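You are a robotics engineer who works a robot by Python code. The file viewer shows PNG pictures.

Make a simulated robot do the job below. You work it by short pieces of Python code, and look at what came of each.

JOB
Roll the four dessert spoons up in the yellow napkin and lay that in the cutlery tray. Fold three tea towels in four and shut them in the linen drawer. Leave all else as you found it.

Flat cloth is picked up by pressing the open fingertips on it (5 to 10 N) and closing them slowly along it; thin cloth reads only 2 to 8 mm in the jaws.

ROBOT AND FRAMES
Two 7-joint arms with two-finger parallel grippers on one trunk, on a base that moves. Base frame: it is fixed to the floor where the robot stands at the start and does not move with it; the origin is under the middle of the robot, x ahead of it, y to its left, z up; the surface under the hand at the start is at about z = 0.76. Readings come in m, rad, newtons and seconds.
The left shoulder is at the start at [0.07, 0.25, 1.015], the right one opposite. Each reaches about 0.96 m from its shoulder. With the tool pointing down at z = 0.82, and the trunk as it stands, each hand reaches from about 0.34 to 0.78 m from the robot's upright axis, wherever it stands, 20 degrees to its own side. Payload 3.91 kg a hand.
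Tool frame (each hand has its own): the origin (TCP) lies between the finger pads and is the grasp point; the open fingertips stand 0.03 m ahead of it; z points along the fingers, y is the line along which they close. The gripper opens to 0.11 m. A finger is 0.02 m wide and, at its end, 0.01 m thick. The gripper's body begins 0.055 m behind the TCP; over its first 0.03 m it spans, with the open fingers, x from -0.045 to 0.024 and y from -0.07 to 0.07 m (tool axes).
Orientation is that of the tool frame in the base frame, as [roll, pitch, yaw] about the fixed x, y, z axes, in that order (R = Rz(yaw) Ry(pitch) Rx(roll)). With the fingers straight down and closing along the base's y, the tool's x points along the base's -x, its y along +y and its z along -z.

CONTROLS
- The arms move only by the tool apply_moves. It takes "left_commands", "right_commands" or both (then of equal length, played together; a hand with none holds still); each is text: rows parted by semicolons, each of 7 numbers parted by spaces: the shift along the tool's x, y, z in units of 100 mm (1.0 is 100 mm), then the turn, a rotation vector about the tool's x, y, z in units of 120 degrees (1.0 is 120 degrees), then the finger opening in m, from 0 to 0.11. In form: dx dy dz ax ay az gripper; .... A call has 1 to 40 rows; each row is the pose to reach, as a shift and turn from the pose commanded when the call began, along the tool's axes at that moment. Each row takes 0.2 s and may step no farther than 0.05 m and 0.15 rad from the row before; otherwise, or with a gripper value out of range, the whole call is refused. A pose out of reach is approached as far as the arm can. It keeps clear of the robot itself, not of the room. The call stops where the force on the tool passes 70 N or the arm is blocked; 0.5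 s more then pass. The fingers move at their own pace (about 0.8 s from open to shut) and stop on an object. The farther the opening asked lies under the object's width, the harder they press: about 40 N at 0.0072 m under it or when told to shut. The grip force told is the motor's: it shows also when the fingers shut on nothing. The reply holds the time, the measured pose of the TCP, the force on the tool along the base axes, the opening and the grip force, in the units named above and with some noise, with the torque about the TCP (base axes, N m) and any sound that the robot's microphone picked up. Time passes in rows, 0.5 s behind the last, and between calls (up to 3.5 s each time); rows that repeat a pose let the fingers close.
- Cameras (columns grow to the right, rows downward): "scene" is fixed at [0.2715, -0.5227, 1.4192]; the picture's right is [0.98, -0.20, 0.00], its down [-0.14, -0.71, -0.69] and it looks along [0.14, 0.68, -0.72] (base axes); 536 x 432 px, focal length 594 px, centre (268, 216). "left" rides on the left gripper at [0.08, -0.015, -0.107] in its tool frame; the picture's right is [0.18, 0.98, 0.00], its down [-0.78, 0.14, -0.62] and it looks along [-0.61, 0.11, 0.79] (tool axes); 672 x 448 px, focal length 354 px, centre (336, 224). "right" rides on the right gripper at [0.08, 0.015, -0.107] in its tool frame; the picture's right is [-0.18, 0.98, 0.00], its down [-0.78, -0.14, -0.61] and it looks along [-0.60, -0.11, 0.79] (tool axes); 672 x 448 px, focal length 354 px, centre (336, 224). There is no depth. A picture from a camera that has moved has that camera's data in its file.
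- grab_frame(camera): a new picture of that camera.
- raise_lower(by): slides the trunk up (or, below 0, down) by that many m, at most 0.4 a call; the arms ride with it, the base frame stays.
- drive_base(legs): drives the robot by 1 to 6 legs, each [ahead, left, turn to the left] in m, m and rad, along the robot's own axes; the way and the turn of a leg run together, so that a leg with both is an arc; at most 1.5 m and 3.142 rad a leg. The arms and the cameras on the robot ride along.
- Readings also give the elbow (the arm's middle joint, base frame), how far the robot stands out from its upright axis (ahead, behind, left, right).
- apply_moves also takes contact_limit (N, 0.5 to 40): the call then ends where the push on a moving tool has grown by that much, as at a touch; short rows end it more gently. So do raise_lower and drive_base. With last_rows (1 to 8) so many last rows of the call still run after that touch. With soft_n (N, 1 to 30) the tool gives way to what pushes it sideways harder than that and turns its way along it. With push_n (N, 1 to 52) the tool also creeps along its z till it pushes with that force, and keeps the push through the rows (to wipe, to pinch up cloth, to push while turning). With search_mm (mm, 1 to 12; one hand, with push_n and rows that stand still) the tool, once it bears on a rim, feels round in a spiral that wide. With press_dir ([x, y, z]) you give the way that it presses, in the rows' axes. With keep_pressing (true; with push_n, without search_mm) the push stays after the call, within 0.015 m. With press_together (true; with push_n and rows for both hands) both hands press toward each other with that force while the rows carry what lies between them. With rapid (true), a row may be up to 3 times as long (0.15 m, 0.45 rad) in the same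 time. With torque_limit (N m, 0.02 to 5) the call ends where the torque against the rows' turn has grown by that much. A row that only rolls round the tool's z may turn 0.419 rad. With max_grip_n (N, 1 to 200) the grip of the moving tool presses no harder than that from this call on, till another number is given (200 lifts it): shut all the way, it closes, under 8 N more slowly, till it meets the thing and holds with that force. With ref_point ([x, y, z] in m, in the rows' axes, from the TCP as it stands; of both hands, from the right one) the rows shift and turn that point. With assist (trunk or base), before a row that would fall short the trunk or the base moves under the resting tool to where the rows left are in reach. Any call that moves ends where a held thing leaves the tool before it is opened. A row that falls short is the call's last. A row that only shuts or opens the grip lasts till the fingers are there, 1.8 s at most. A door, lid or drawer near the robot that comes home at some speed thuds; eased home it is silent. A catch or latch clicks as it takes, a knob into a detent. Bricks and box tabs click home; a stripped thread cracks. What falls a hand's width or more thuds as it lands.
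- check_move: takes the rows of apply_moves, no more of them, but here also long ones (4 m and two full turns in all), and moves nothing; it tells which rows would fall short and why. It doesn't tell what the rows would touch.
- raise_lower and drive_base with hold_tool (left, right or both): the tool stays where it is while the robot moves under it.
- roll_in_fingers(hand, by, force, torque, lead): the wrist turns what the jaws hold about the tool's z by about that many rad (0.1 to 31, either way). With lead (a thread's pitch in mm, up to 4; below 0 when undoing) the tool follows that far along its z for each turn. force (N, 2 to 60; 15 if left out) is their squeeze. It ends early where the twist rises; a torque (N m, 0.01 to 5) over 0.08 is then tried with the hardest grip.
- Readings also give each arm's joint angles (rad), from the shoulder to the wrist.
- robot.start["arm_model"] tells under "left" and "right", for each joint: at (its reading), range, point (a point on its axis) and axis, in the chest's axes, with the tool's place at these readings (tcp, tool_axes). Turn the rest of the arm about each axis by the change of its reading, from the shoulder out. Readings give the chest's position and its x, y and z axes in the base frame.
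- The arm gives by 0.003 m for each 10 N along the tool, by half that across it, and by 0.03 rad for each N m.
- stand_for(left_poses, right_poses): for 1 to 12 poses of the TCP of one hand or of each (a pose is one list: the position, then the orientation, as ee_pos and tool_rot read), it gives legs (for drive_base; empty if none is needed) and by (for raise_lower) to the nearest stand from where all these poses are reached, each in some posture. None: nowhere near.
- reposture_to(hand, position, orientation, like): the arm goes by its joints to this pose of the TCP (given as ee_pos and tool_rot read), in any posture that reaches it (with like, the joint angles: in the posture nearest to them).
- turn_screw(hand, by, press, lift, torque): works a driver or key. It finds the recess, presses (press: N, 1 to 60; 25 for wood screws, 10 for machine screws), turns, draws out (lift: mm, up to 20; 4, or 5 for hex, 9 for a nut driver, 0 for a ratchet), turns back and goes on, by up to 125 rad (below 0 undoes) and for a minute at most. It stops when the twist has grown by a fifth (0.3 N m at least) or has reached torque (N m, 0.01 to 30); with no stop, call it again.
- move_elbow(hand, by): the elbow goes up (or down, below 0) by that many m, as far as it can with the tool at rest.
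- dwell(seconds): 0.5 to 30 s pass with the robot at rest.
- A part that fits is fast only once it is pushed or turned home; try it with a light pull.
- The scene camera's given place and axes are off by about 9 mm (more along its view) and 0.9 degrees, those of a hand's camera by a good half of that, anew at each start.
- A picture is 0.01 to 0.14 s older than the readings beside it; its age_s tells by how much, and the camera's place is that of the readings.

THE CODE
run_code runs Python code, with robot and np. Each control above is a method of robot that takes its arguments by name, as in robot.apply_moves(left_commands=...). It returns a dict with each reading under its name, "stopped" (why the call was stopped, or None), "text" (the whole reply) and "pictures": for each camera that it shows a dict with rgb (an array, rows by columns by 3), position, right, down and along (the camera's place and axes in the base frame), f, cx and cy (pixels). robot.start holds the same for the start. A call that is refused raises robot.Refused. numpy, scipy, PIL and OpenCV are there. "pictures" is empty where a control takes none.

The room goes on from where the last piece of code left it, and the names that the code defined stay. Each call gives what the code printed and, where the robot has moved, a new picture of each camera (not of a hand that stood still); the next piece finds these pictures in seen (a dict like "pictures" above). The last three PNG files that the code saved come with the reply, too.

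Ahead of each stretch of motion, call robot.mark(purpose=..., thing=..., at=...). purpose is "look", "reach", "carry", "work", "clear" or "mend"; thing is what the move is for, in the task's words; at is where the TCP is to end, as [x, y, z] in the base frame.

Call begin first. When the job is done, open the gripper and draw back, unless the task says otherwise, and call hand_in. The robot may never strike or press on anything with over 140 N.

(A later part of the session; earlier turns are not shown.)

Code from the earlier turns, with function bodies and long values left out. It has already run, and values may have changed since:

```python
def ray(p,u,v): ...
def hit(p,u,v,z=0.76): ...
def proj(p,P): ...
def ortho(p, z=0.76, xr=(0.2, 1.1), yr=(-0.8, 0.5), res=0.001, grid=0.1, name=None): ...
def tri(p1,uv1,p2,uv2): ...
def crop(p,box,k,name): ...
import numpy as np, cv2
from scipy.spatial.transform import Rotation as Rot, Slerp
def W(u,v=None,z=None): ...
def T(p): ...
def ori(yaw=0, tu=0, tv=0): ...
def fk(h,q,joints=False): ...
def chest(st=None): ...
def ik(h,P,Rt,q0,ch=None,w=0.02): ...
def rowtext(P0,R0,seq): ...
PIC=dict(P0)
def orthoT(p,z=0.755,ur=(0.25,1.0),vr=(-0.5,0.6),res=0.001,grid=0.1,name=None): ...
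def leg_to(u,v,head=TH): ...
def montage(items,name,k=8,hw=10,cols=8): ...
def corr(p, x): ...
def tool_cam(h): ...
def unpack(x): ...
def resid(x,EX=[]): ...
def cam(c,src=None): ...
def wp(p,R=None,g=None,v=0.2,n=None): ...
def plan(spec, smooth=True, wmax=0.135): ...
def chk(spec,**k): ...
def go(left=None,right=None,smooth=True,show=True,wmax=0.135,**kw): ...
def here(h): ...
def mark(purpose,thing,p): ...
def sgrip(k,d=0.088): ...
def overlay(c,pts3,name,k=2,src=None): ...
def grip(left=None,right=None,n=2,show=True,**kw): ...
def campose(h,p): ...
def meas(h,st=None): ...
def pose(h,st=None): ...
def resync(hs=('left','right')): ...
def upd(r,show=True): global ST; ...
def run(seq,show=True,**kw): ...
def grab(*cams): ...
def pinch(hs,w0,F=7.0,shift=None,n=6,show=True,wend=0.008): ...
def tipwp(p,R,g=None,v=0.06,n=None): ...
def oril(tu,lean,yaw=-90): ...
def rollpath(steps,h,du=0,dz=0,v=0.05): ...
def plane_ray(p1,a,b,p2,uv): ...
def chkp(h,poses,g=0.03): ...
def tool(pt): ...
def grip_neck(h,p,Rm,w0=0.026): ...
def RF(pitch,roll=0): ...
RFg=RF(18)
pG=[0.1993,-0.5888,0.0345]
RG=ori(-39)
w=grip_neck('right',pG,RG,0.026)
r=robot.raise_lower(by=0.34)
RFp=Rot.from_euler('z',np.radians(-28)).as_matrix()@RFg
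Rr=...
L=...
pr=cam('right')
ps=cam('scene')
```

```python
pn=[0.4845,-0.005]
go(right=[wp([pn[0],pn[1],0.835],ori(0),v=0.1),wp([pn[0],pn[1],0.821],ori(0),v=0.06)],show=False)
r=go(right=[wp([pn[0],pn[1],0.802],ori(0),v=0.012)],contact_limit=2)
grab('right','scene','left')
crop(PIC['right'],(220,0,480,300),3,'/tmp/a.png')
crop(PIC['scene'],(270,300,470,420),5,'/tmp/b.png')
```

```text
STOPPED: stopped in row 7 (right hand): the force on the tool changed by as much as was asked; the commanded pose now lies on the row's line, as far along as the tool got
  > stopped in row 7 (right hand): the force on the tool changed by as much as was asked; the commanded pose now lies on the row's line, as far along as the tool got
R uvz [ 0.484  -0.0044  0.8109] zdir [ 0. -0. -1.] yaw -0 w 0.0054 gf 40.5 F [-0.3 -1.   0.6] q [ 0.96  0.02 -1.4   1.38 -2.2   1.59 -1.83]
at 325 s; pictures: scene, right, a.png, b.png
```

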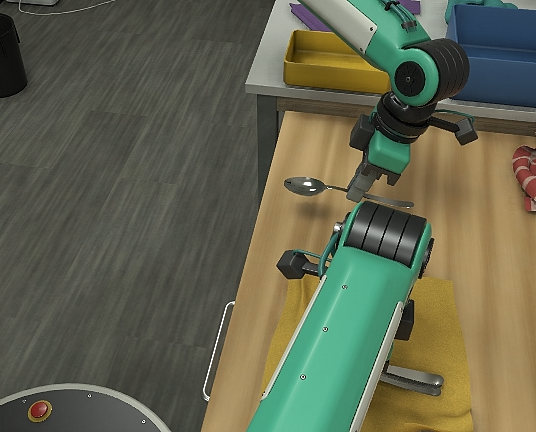

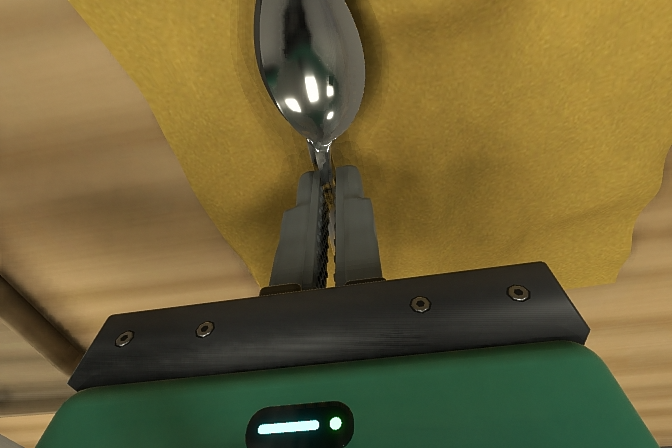

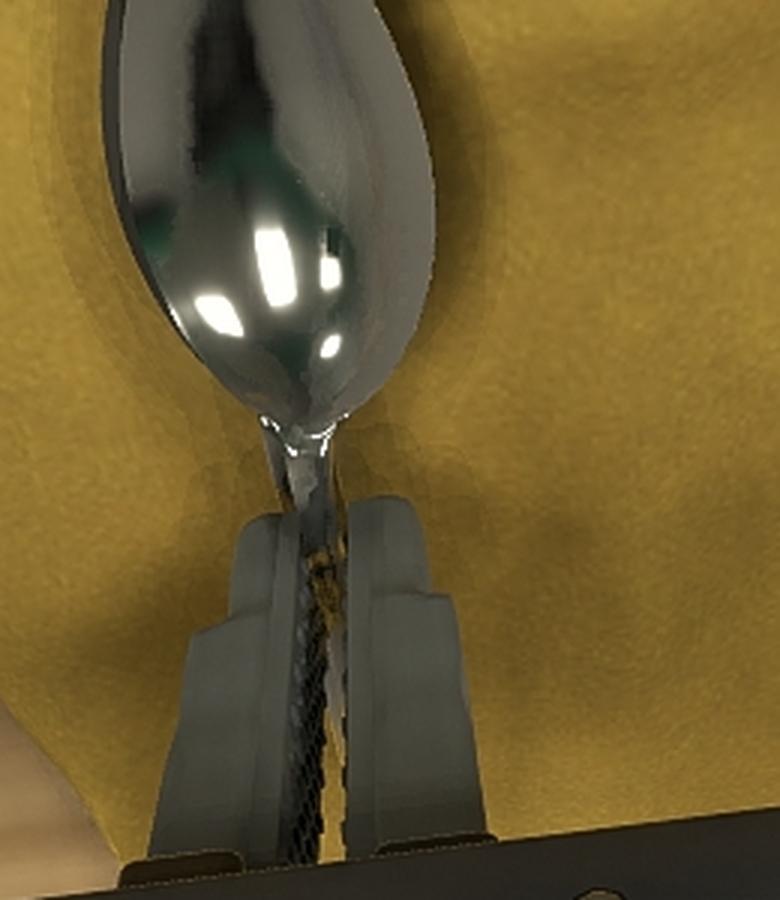

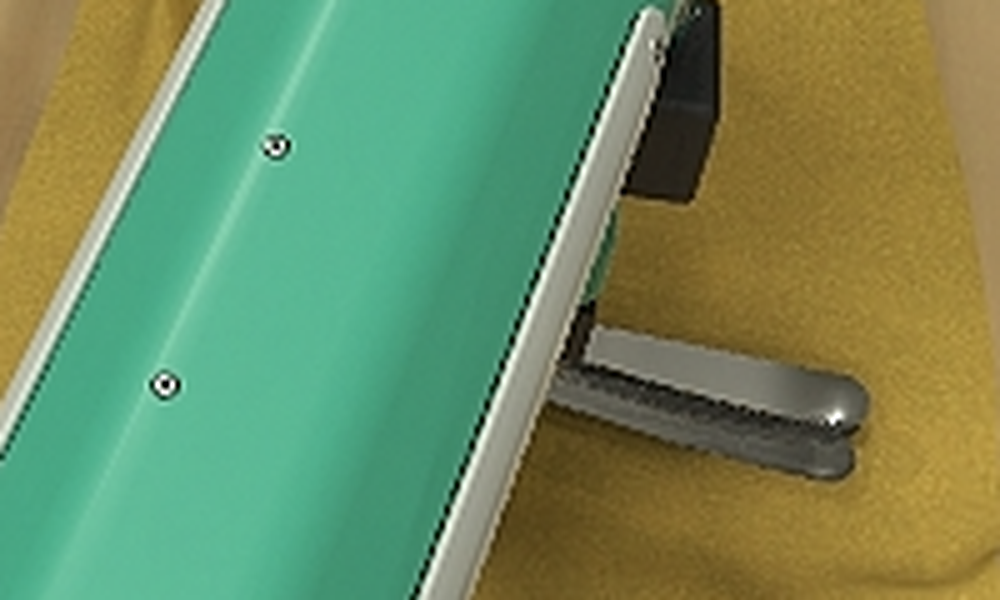

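```python
ps=cam('scene')
def hitv(p,x,y,v):
    o=T(np.array(p['position'])); d=T(np.array(ray(p,x,y))); return o+d*(v-o[1])/d[1]
crop(ps,(270,160,430,220),7,'/tmp/b.png')
PL,RLm=meas('left'); PLt=T(PL)
for x,y in [(284,182),(325,186.5),(338,188.5),(400,203),(414,206)]: print(np.round(hitv(ps,x,y,PLt[1])-PLt,4))
p=here('right')
mark('clear','dessert spoon',[0.45,-0.22,0.92])
go(right=[wp(p,ori(0),0.009,n=2),wp(p,ori(0),0.022,n=2),wp(p+[0,0,0.035],ori(0),0.026,v=0.1),wp([0.44,-0.22,0.92],ori(-30,0,30),0.04)])
grab('right','scene')
crop(PIC['scene'],(270,300,470,420),5,'/tmp/a.png')
```

```text
[-0.11   -0.     -0.0201]
[-0.0502 -0.     -0.0195]
[-0.0314 -0.     -0.0204]
[ 0.0589 -0.     -0.0345]
[ 0.0791 -0.     -0.0371]
R uvz [ 0.4414 -0.2201  0.9192] zdir [-0.    0.5  -0.87] yaw -26 w 0.0396 gf 0.1 F [ 0.2 -0.6 -1.1] q [ 0.7   0.72 -0.94  2.07 -1.9   1.36 -1.55]
at 329 s; pictures: scene, right, b.png, a.png
```

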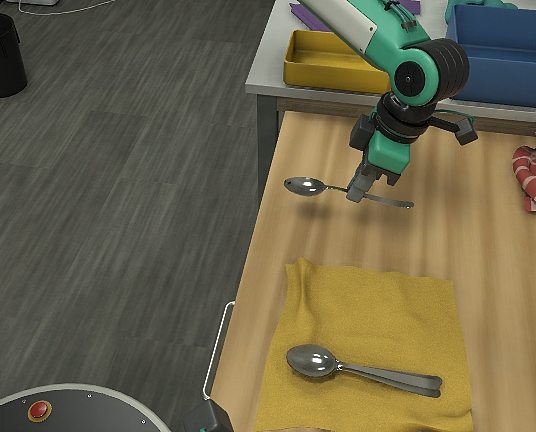

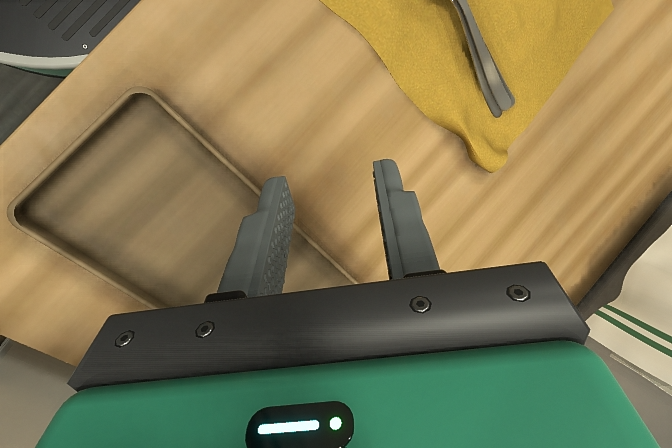

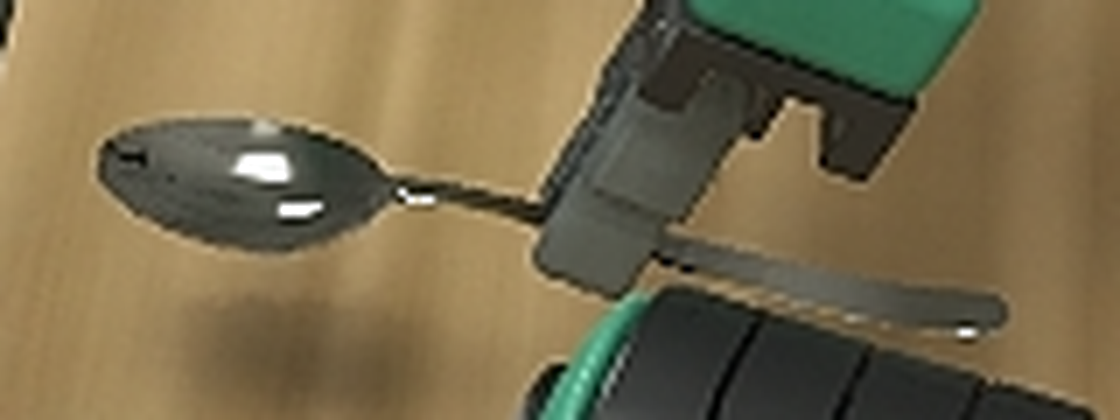

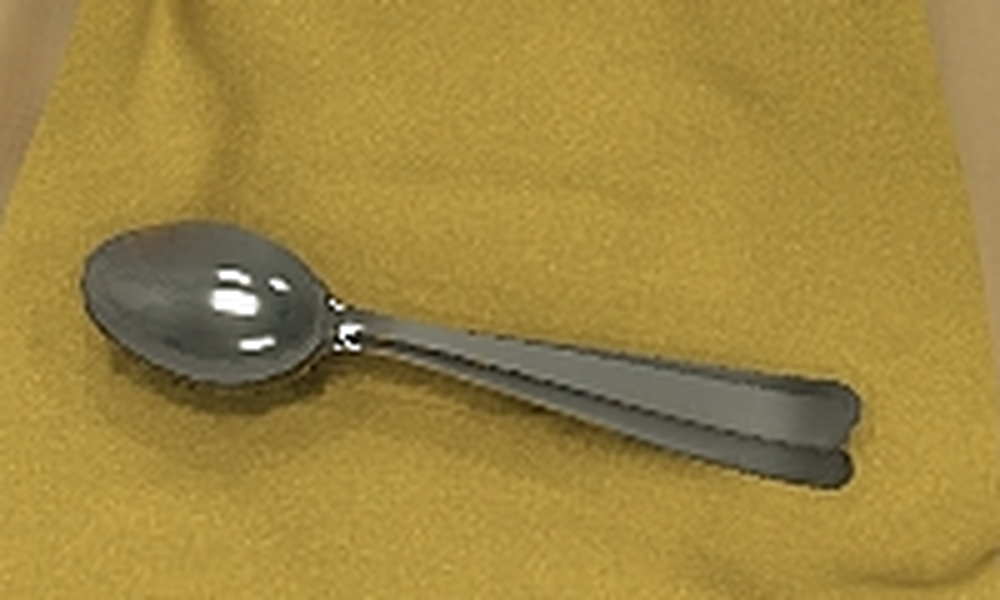

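```python
ps=cam('scene'); pr=cam('right')
print([np.round(T(hit(ps,x,y,z)),4) for x,y,z in [(286.5,356.5,0.785),(336.5,364,0.783),(312,344.5,0.785),(312,376.5,0.783),(441,384,0.770),(440,394,0.765)]])
mark('carry','dessert spoon',[0.509,-0.006,0.812])
go(left=[wp([0.505,0.03,0.85],RFp),wp([0.509,-0.005,0.835],RFp,v=0.1)])
grab('scene','right','left')
crop(PIC['scene'],(270,300,470,420),5,'/tmp/a.png')
```

```text
[array([ 0.3953, -0.0096,  0.785 ]), array([ 0.4564, -0.0081,  0.783 ]), array([0.4239, 0.0126, 0.785 ]), array([ 0.4292, -0.0299,  0.783 ]), array([ 0.5831, -0.0057,  0.77  ]), array([ 0.5827, -0.0164,  0.765 ])]
L uvz [ 0.5101 -0.0037  0.8353] zdir [-0.31 -0.   -0.95] yaw -180 w 0.0066 gf 39.9 F [-0.6  1.   0. ] q [ 1.08  0.49 -1.43  1.52  1.41 -1.62 -2.13]
at 332 s; pictures: scene, left, a.png
```

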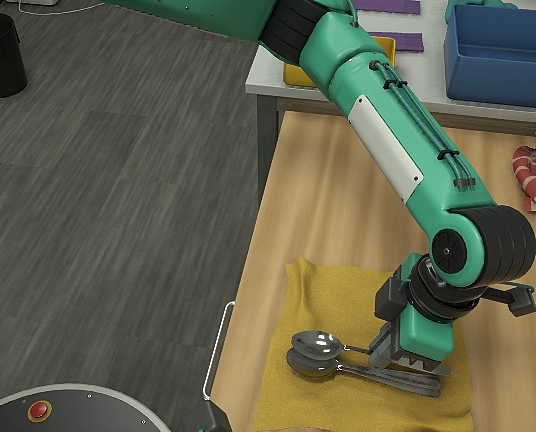

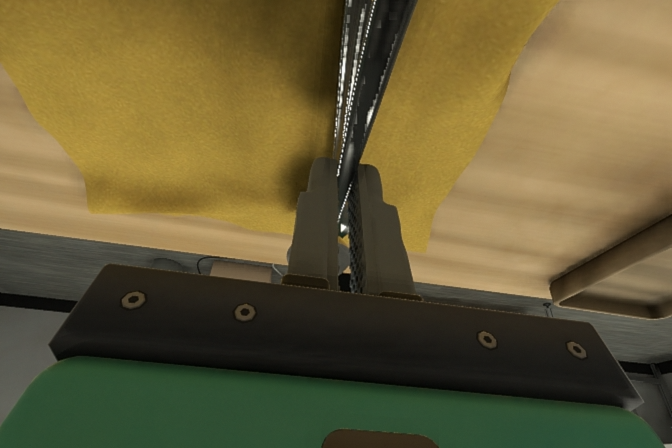

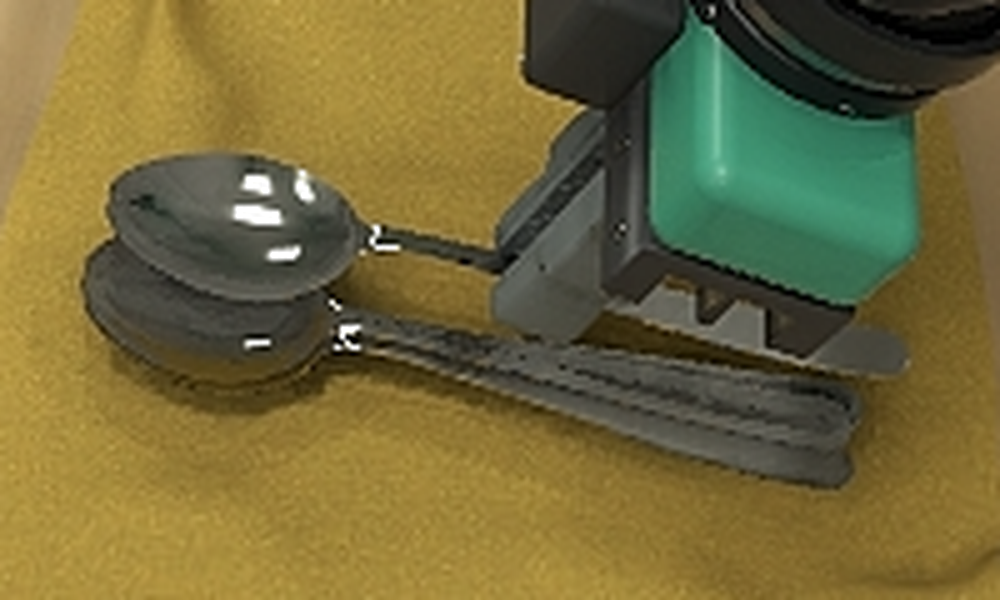

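```python
ps=cam('scene')
a=T(hit(ps,291.6,339.5,0.8155)); b=T(hit(ps,342,346.5,0.8155)); print(a,b)
cur=here('left'); d=np.array([0.3953+0.4564,0])/2-(a[:2]+b[:2])/2; d[1]=-0.0065-(a[1]+b[1])/2; print(d)
t=cur[:2]+np.clip(d,-0.006,0.006)
go(left=[wp([t[0],t[1],0.82],RFp,v=0.05)],show=False)
r=go(left=[wp([t[0],t[1],0.800],RFp,v=0.012)],contact_limit=2)
grab('scene')
crop(PIC['scene'],(270,300,470,420),5,'/tmp/a.png')
```

```text
[ 0.4    -0.0041  0.8155] [ 0.4598 -0.0033  0.8155]
[-0.004  -0.0028]
STOPPED: stopped in row 8 (left hand): the force on the tool changed by as much as was asked; the commanded pose now lies on the row's line, as far along as the tool got
  > stopped in row 8 (left hand): the force on the tool changed by as much as was asked; the commanded pose now lies on the row's line, as far along as the tool got
L uvz [ 0.5066 -0.0062  0.8088] zdir [-0.31 -0.   -0.95] yaw -180 w 0.0066 gf 40.1 F [-0.7 -1.  -0.2] q [ 1.05  0.48 -1.44  1.49  1.38 -1.58 -2.14]
at 335 s; pictures: scene, left, a.png
```

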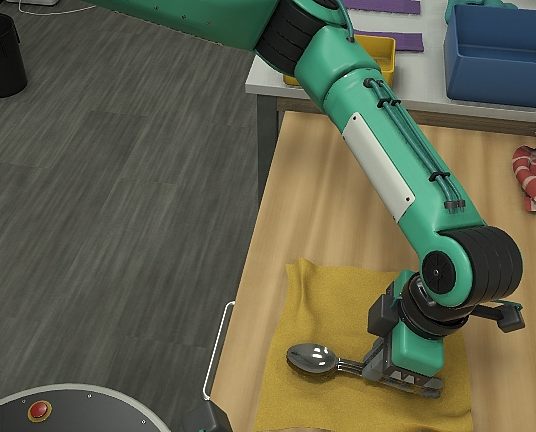

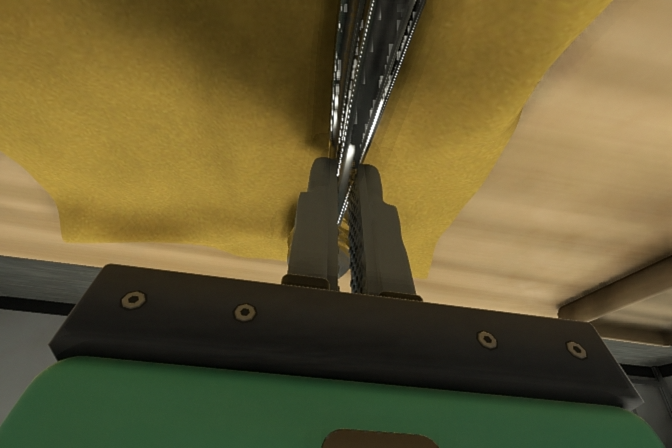

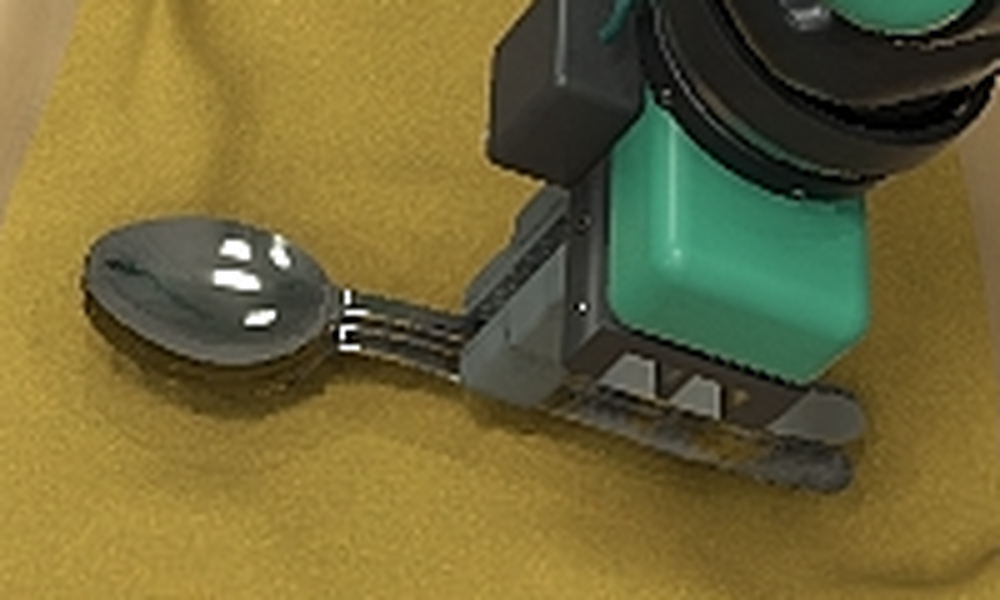

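```python
p=here('left')
mark('clear','dessert spoon',[0.515,-0.006,0.85])
go(left=[wp(p,RFp,0.010,n=2),wp(p,RFp,0.022,n=2),wp(p+[0.008,0,0.035],RFp,0.026,v=0.1)],show=False)
mark('reach','yellow napkin',[0.60,-0.06,0.80])
go(left=[wp([0.595,-0.05,0.865],ori(-180),0.045,v=0.15)],right=[wp([0.40,-0.11,0.87],ori(-76,0,10),0.044,v=0.15)])
grab('left','right','scene')
pl,pr,ps=cam('left'),cam('right'),cam('scene'); P45=(pl,pr,ps)
orthoT(pl,z=0.765,ur=(0.48,0.66),vr=(-0.13,0.05),res=0.00025,grid=0.02,name='/tmp/o.png')
orthoT(pr,z=0.7615,ur=(0.34,0.52),vr=(-0.15,0.03),res=0.00025,grid=0.02,name='/tmp/o2.png')
```

```text
L uvz [ 0.5946 -0.0502  0.8654] zdir [-0.  0. -1.] yaw -180 w 0.045 gf 0.1 F [ 0.9 -0.2  0.3] q [ 1.16  0.38 -1.42  1.43  1.2  -1.52 -2.11]
R uvz [ 0.401  -0.1101  0.8701] zdir [-0.    0.17 -0.98] yaw -75 w 0.0438 gf 0.2 F [0.1 0.  0.2] q [ 0.69  0.31 -1.11  1.97 -2.3   1.76 -0.5 ]
at 339 s; pictures: scene, right, left, o.png, o2.png
```

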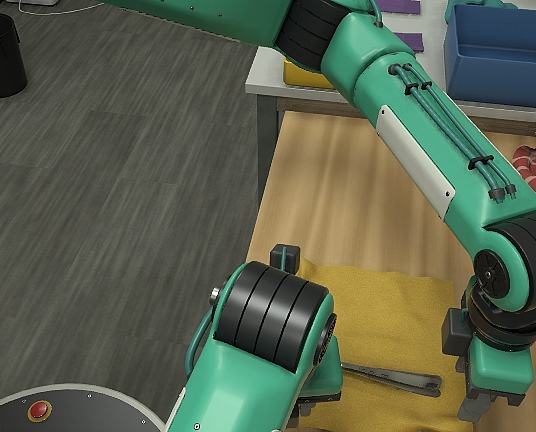

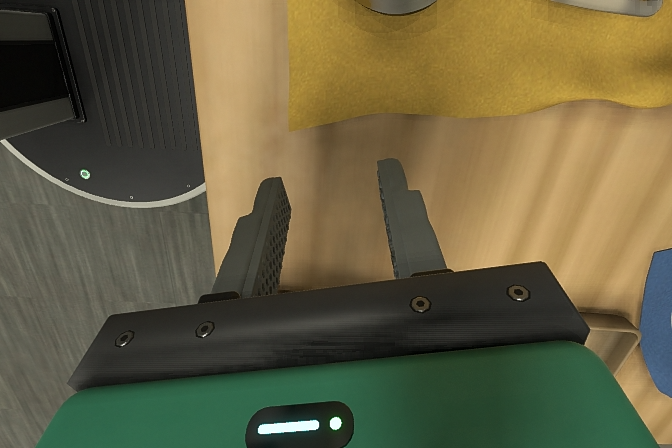

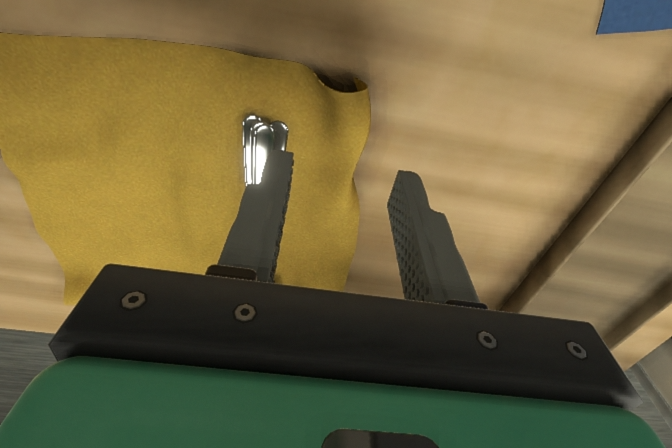

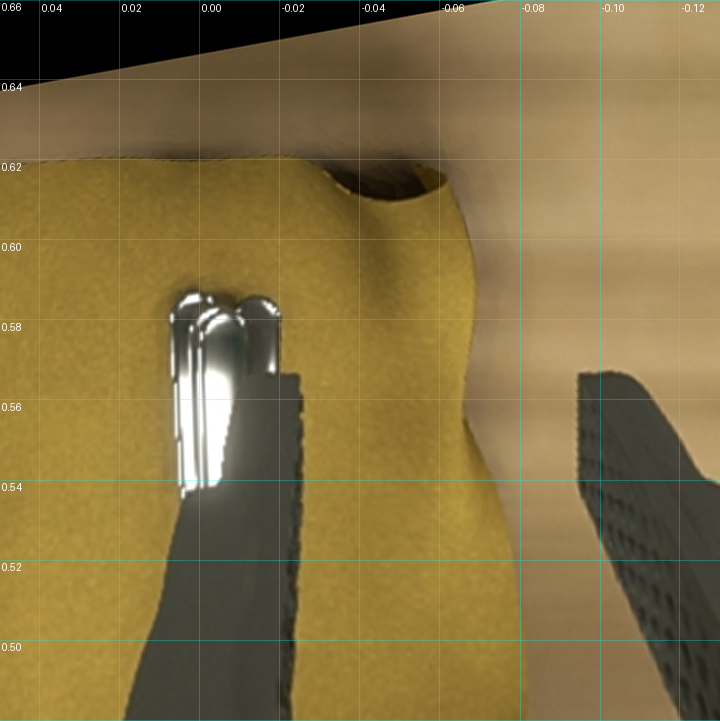

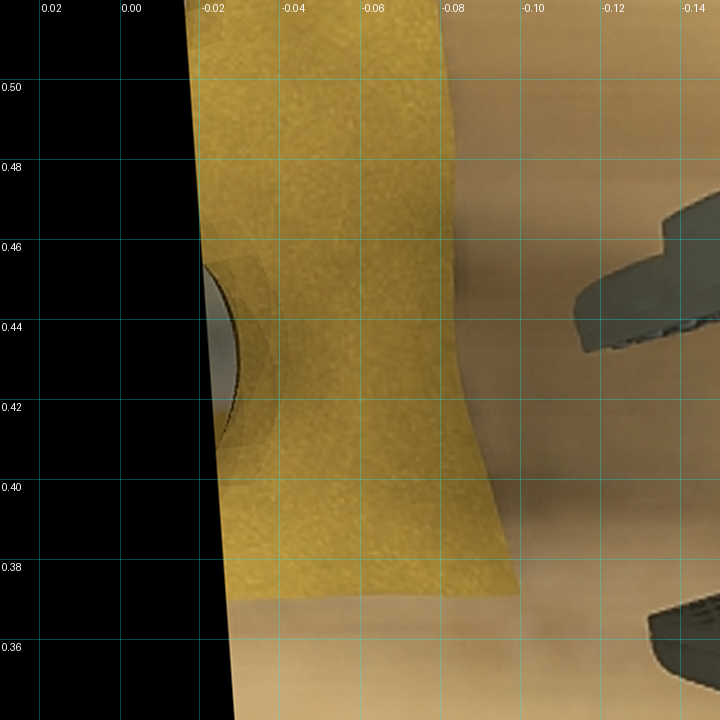

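```python
pA=[0.606,-0.052,0.7935]; pB=[0.403,-0.0845,0.7935]
go(left=[wp([pA[0],pA[1],0.815],ori(-180),0.037,v=0.12),wp(pA,ori(-180),0.037,v=0.06)],right=[wp([pB[0],pB[1],0.815],ori(-76),0.05,v=0.12),wp(pB,ori(-76),0.05,v=0.06)],show=False)
q=[pA[0],pA[1]-0.004,pA[2]]
go(left=[wp(q,ori(-180),0.008,n=3),wp(q,ori(-180),0.0,n=1),wp(q,ori(-180),0.0,n=2)])
pinch(['right'],0.05,F=7,shift={'right':[0.007,0.002,0]},n=5)
grab('left','right','scene')
```

```text
L uvz [ 0.6064 -0.0571  0.7945] zdir [-0.   -0.01 -1.  ] yaw -180 w 0.002 gf 26.3 F [0.2 1.2 2.6] q [ 1.09  0.31 -1.45  1.27  1.14 -1.4  -2.18]
R uvz [ 0.4126 -0.0833  0.7919] zdir [ 0.01 -0.   -1.  ] yaw -76 w 0.0024 gf 17.4 F [4.3 0.7 7.1] q [ 0.79  0.22 -1.36  1.72 -2.33  1.67 -0.44]
at 349 s; pictures: scene, right, left
```

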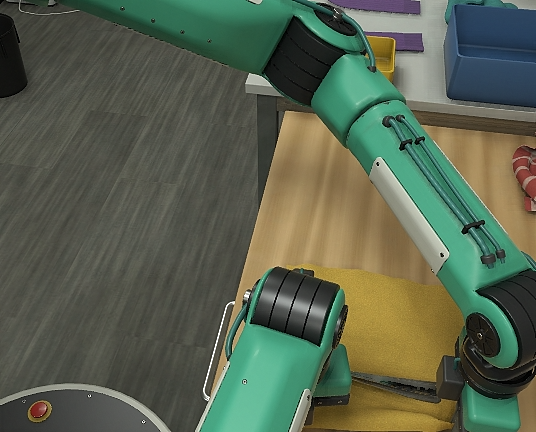

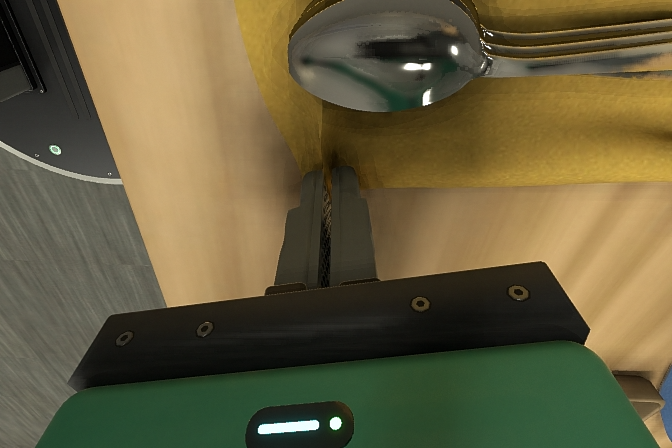

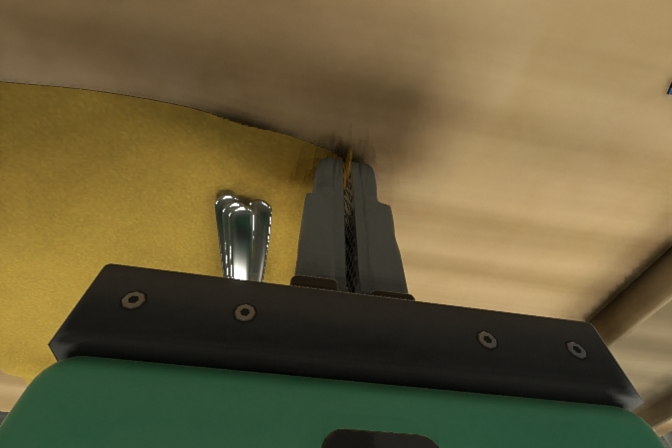

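```python
pl,pr=cam('left'),cam('right')
print(T(np.array(pr['position'])),T(np.array(pl['position'])))
for nm,(x,y),z in [('neck4',(490,67),0.789),('neck3',(490,50),0.784),('neck2',(490,41),0.778),('neck1',(490,33),0.773),('rim-',(385,111),0.785),('tip',(289,55),0.79)]: print(nm,T(hit(pr,x,y,z)))
print([T(hit(pl,x,y,0.768)) for x,y in [(216,205),(271,210),(243,195)]])
orthoT(pr,z=0.775,ur=(0.34,0.54),vr=(-0.11,0.03),res=0.00025,grid=0.02,name='/tmp/o2.png')
```

```text
[0.4068 0.0056 0.9049] [ 0.686  -0.0401  0.8972]
neck4 [ 0.4568 -0.0201  0.789 ]
neck3 [ 0.4573 -0.0163  0.784 ]
neck2 [ 0.4589 -0.0148  0.778 ]
neck1 [ 0.4602 -0.0132  0.773 ]
rim- [ 0.4271 -0.0373  0.785 ]
tip [ 0.3949 -0.0204  0.79  ]
[array([ 0.5849, -0.0036,  0.768 ]), array([ 0.5865, -0.0281,  0.768 ]), array([ 0.5925, -0.0155,  0.768 ])]
at 349 s; pictures: o2.png
```

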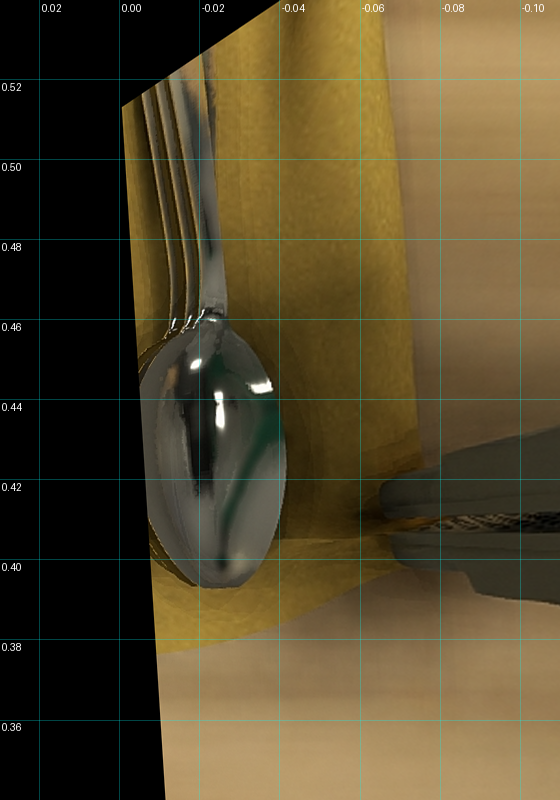

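```python
mark('work','yellow napkin',[0.406,0.0,0.83])
Rr=[tipwp([0.412,-0.075,0.776],ori(-72),v=0.04),tipwp([0.410,-0.060,0.797],ori(-58),v=0.05),tipwp([0.408,-0.040,0.809],ori(-42),v=0.05),tipwp([0.407,-0.018,0.811],ori(-28,0,-5),v=0.05),tipwp([0.406,0.002,0.802],ori(-15,0,-12),v=0.05)]
L=[tipwp([0.606,-0.053,0.775],ori(-180,0,-3),v=0.04),tipwp([0.605,-0.044,0.787],ori(-180,0,-12),v=0.05),tipwp([0.604,-0.032,0.793],ori(-180,0,-22),v=0.05),tipwp([0.603,-0.019,0.792],ori(-180,0,-32),v=0.05),tipwp([0.603,-0.006,0.785],ori(-180,0,-42),v=0.05)]
chk({'left':L,'right':Rr})
go(left=L,right=Rr,wmax=0.12)
grab('left','right','scene')
crop(PIC['scene'],(250,240,500,432),4,'/tmp/a.png')
```

```text
15 rows: every row is in reach
L uvz [0.5989 0.0142 0.8063] zdir [-0.01 -0.67 -0.74] yaw 179 w 0.002 gf 26.0 F [-11.5   0.2  -0.3] q [ 0.83  0.61 -1.1   1.34  1.67 -1.07 -2.75]
R uvz [0.409  0.0074 0.8296] zdir [ 0.01 -0.21 -0.98] yaw -15 w 0.0021 gf 16.5 F [11.5  0.3 -0.1] q [ 1.04 -0.07 -1.58  1.48 -2.11  1.76 -1.31]
at 352 s; pictures: scene, right, left, a.png
```

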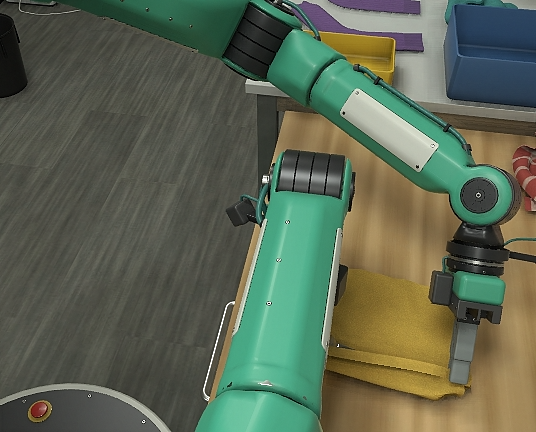

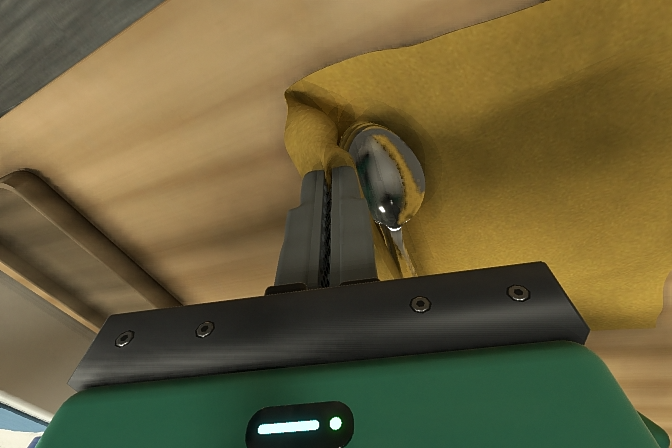

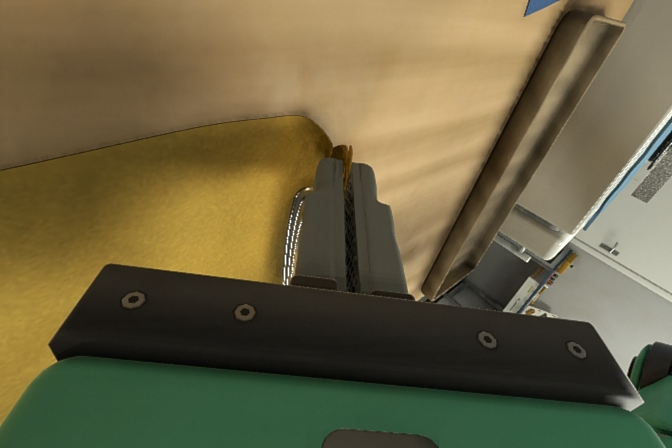

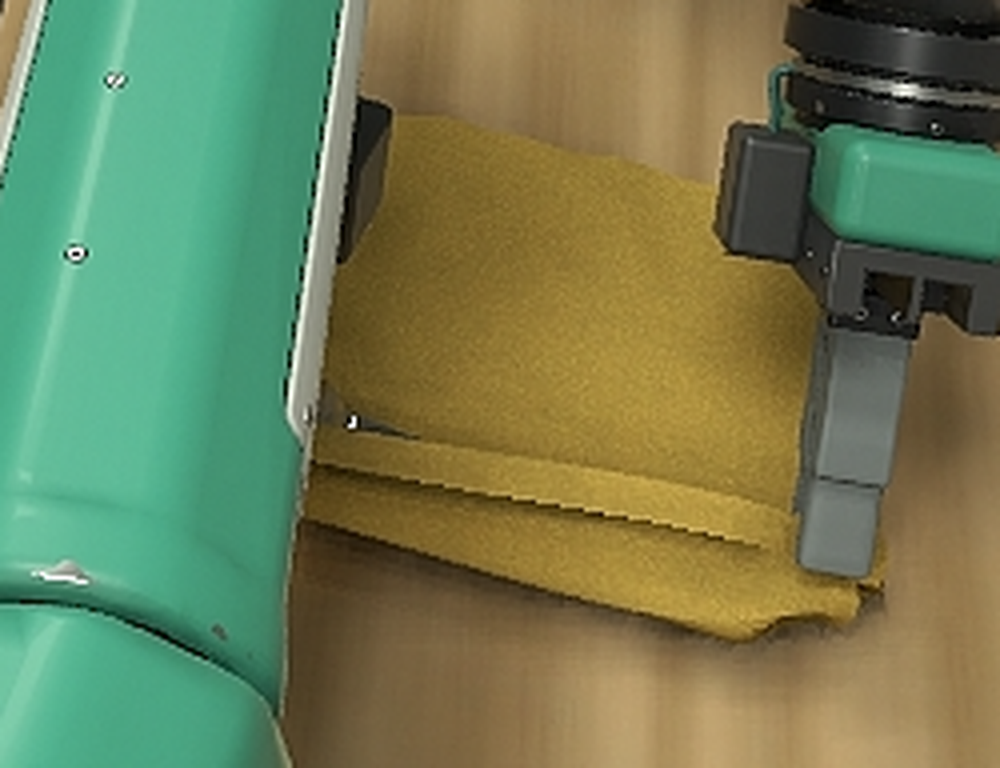

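```python
pl,pr,ps=cam('left'),cam('right'),cam('scene')
print(T(np.array(pr['position'])),T(np.array(pl['position'])))
crop(pr,(250,40,480,300),4,'/tmp/a.png')
orthoT(pr,z=0.775,ur=(0.33,0.62),vr=(-0.07,0.17),res=0.0003,grid=0.02,name='/tmp/o2.png')
orthoT(ps,z=0.762,ur=(0.40,0.66),vr=(-0.08,0.18),res=0.0003,grid=0.02,name='/tmp/o.png')
print(T(tri(pr,(393,228),ps,(338,345.5))[0]),tri(pr,(393,228),ps,(338,345.5))[1])
```

```text
[0.3277 0.0683 0.9302] [0.6811 0.0972 0.873 ]
[0.4541 0.0134 0.7872] 0.004469055985575303
at 352 s; pictures: a.png, o2.png, o.png
```

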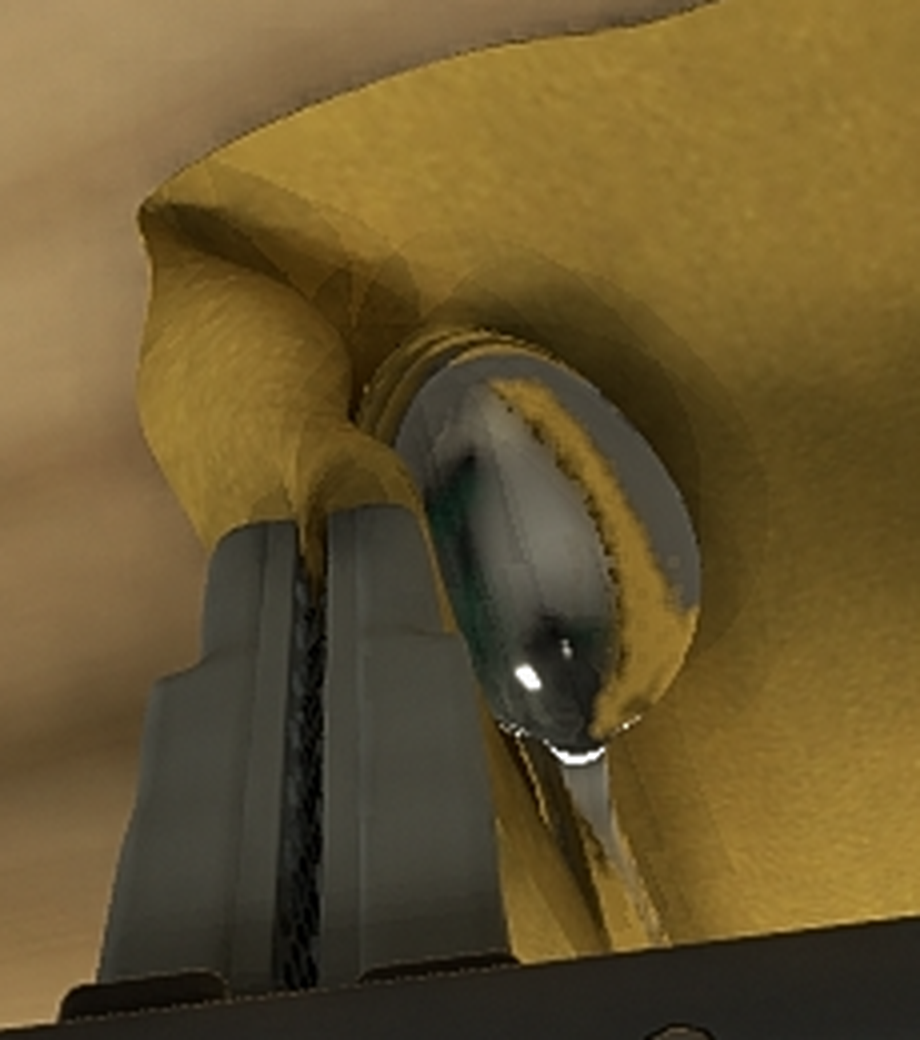

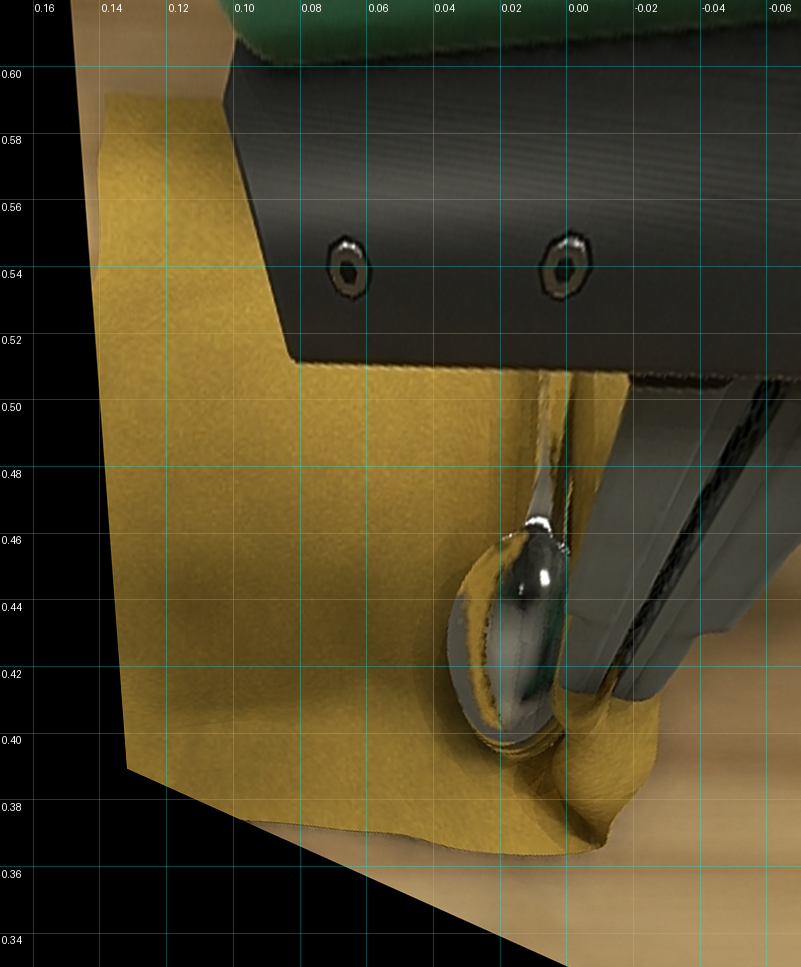

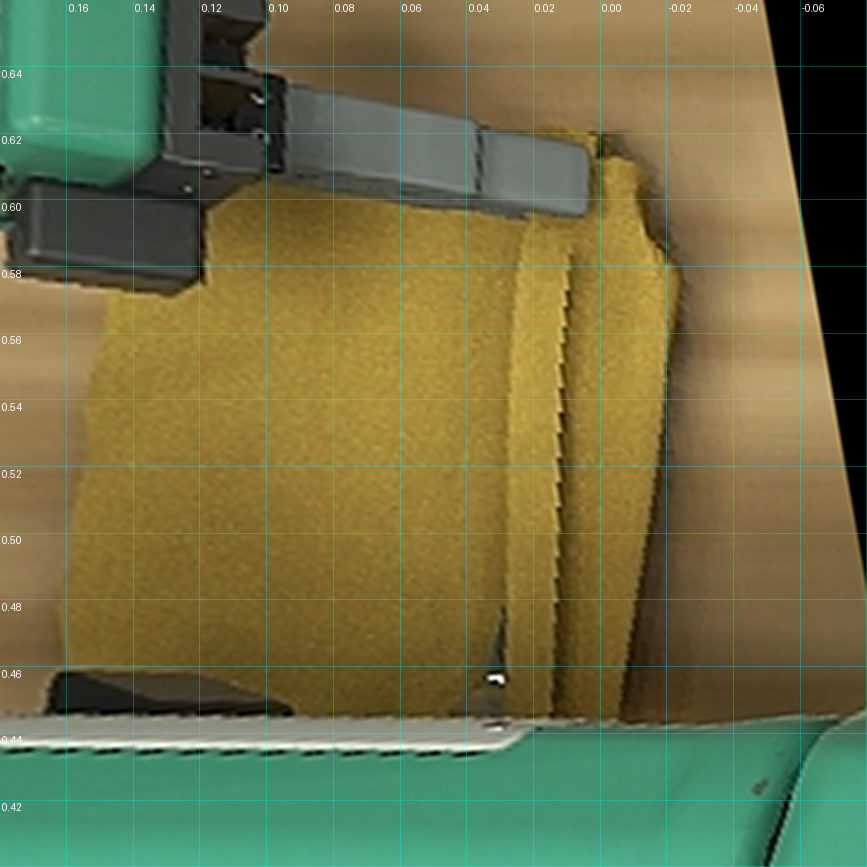

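```python
Rr=[tipwp([0.412,0.003,0.806],ori(-15,0,-12),v=0.03),tipwp([0.414,0.020,0.804],ori(-15,0,-15),v=0.03)]
L=[tipwp([0.598,-0.005,0.786],ori(-180,0,-42),v=0.03),tipwp([0.597,0.010,0.781],ori(-180,0,-46),v=0.03)]
go(left=L,right=Rr,wmax=0.12)
grab('left','right','scene')
pl,pr,ps=cam('left'),cam('right'),cam('scene')
crop(pr,(250,40,480,300),4,'/tmp/a.png')
crop(ps,(300,260,500,432),5,'/tmp/b.png')
```

```text
L uvz [0.5957 0.0312 0.8011] zdir [-0.   -0.72 -0.69] yaw -180 w 0.002 gf 26.5 F [-3.3 -0.1  0.2] q [ 0.78  0.63 -1.05  1.32  1.74 -1.05 -2.84]
R uvz [0.4124 0.0272 0.8299] zdir [ 0.   -0.26 -0.97] yaw -14 w 0.0021 gf 16.6 F [ 3.6 -0.6  0.2] q [ 1.09 -0.15 -1.63  1.38 -2.05  1.75 -1.32]
at 354 s; pictures: scene, right, left, a.png, b.png
```

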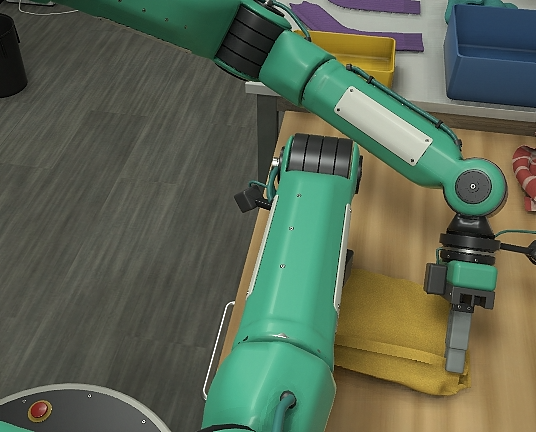

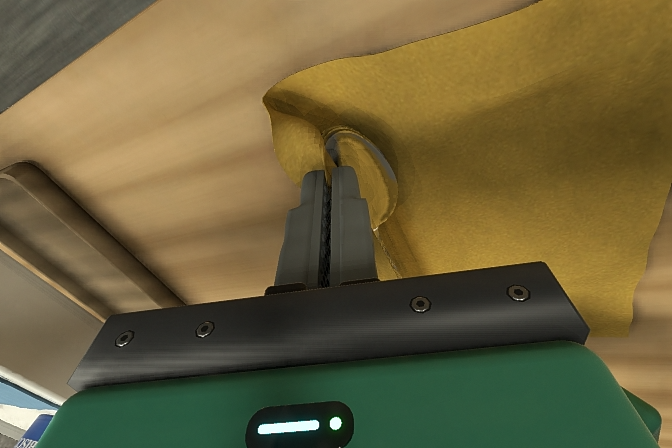

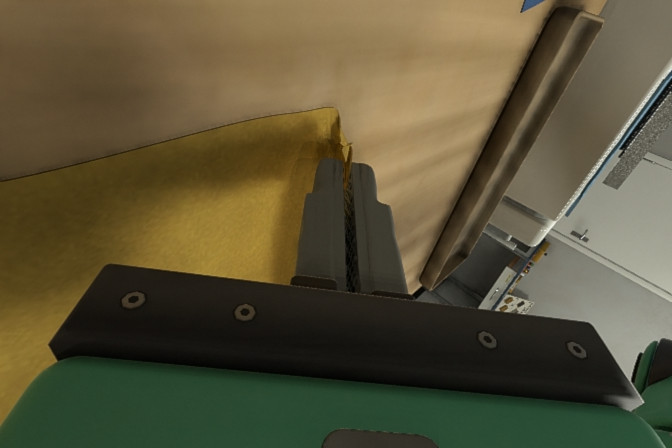

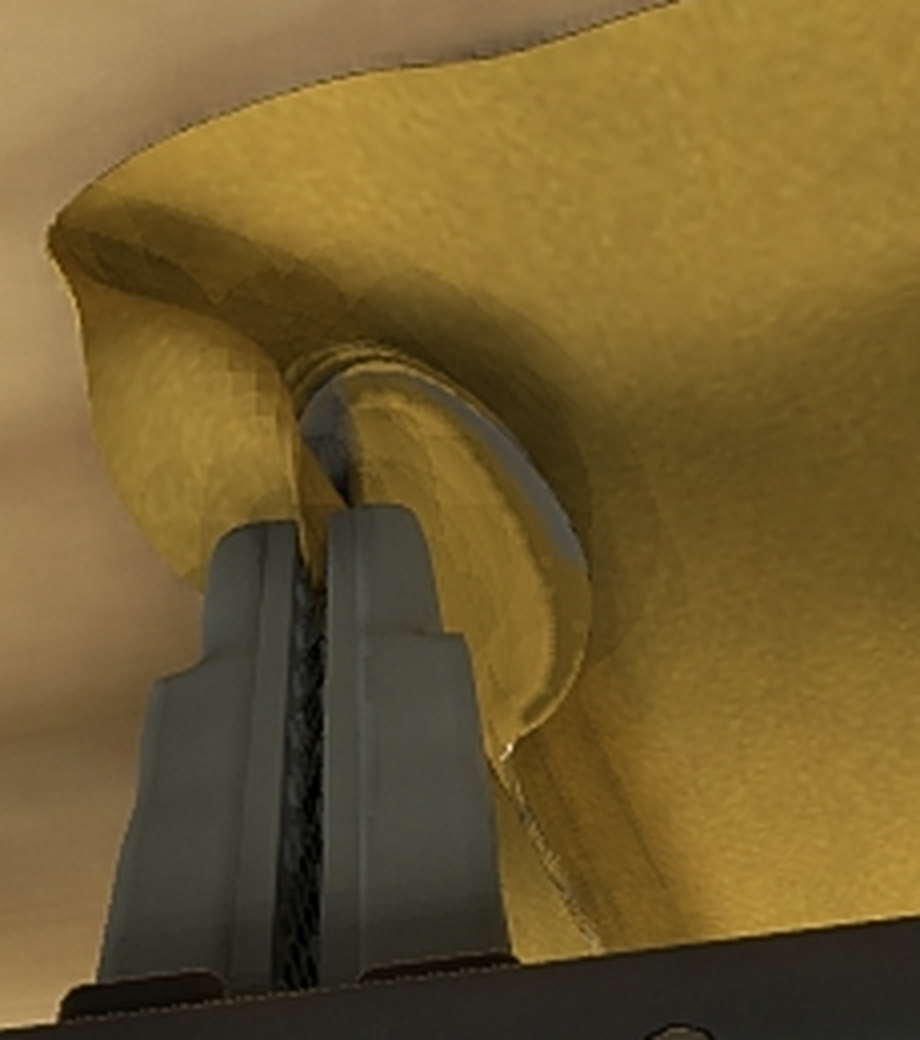

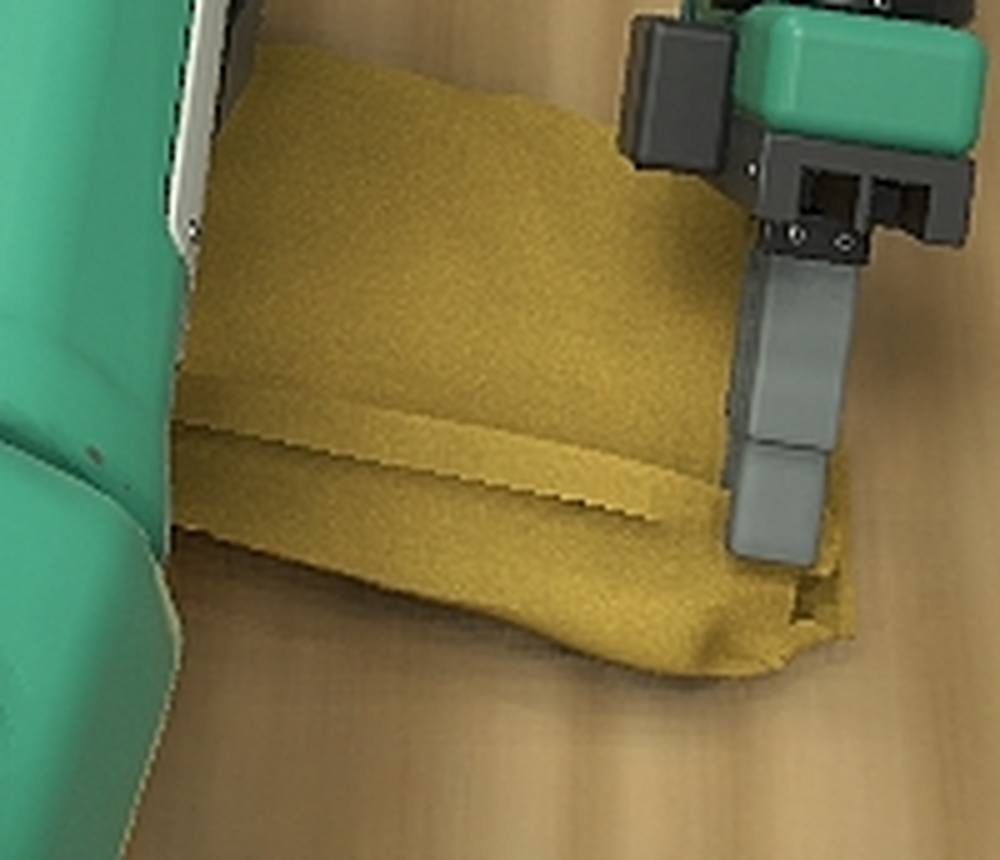

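```python
mark('clear','yellow napkin',[0.39,0.12,0.88])
RLr=ori(-180,0,-46); RRr=ori(-15,0,-15)
Rr=[tipwp([0.416,0.022,0.804],RRr,0.018,n=2),tipwp([0.416,0.030,0.812],RRr,0.03,n=2),tipwp([0.405,0.06,0.85],ori(-10,0,-5),0.04,v=0.12),wp([0.395,0.10,0.89],ori(0,0,8),0.054,v=0.15)]
L=[tipwp([0.596,0.012,0.782],RLr,0.018,n=2),tipwp([0.597,0.026,0.790],RLr,0.03,n=2),tipwp([0.60,0.07,0.825],ori(-180,0,-30),0.04,v=0.12),wp([0.60,0.13,0.88],ori(-180,0,-5),0.054,v=0.15)]
chk({'left':L,'right':Rr})
go(left=L,right=Rr)
grab('left','right','scene')
pl,pr,ps=cam('left'),cam('right'),cam('scene'); P46=(pl,pr,ps)
orthoT(pr,z=0.7615,ur=(0.33,0.65),vr=(-0.07,0.20),res=0.0004,grid=0.02,name='/tmp/o2.png')
orthoT(pl,z=0.7615,ur=(0.33,0.65),vr=(-0.07,0.20),res=0.0004,grid=0.02,name='/tmp/o.png')
```

```text
11 rows: every row is in reach
L uvz [0.6005 0.1295 0.8794] zdir [ 0.   -0.09 -1.  ] yaw -180 w 0.0542 gf 0.1 F [-0.1 -0.4  0.7] q [ 1.1   0.74 -1.29  1.54  1.29 -1.44 -2.39]
R uvz [0.3924 0.1003 0.889 ] zdir [-0.01  0.14 -0.99] yaw 0 w 0.0544 gf 0.1 F [-0.6  0.4 -0.3] q [ 1.09 -0.14 -1.51  1.51 -2.05  1.52 -1.52]
at 357 s; pictures: scene, right, left, o2.png, o.png
```

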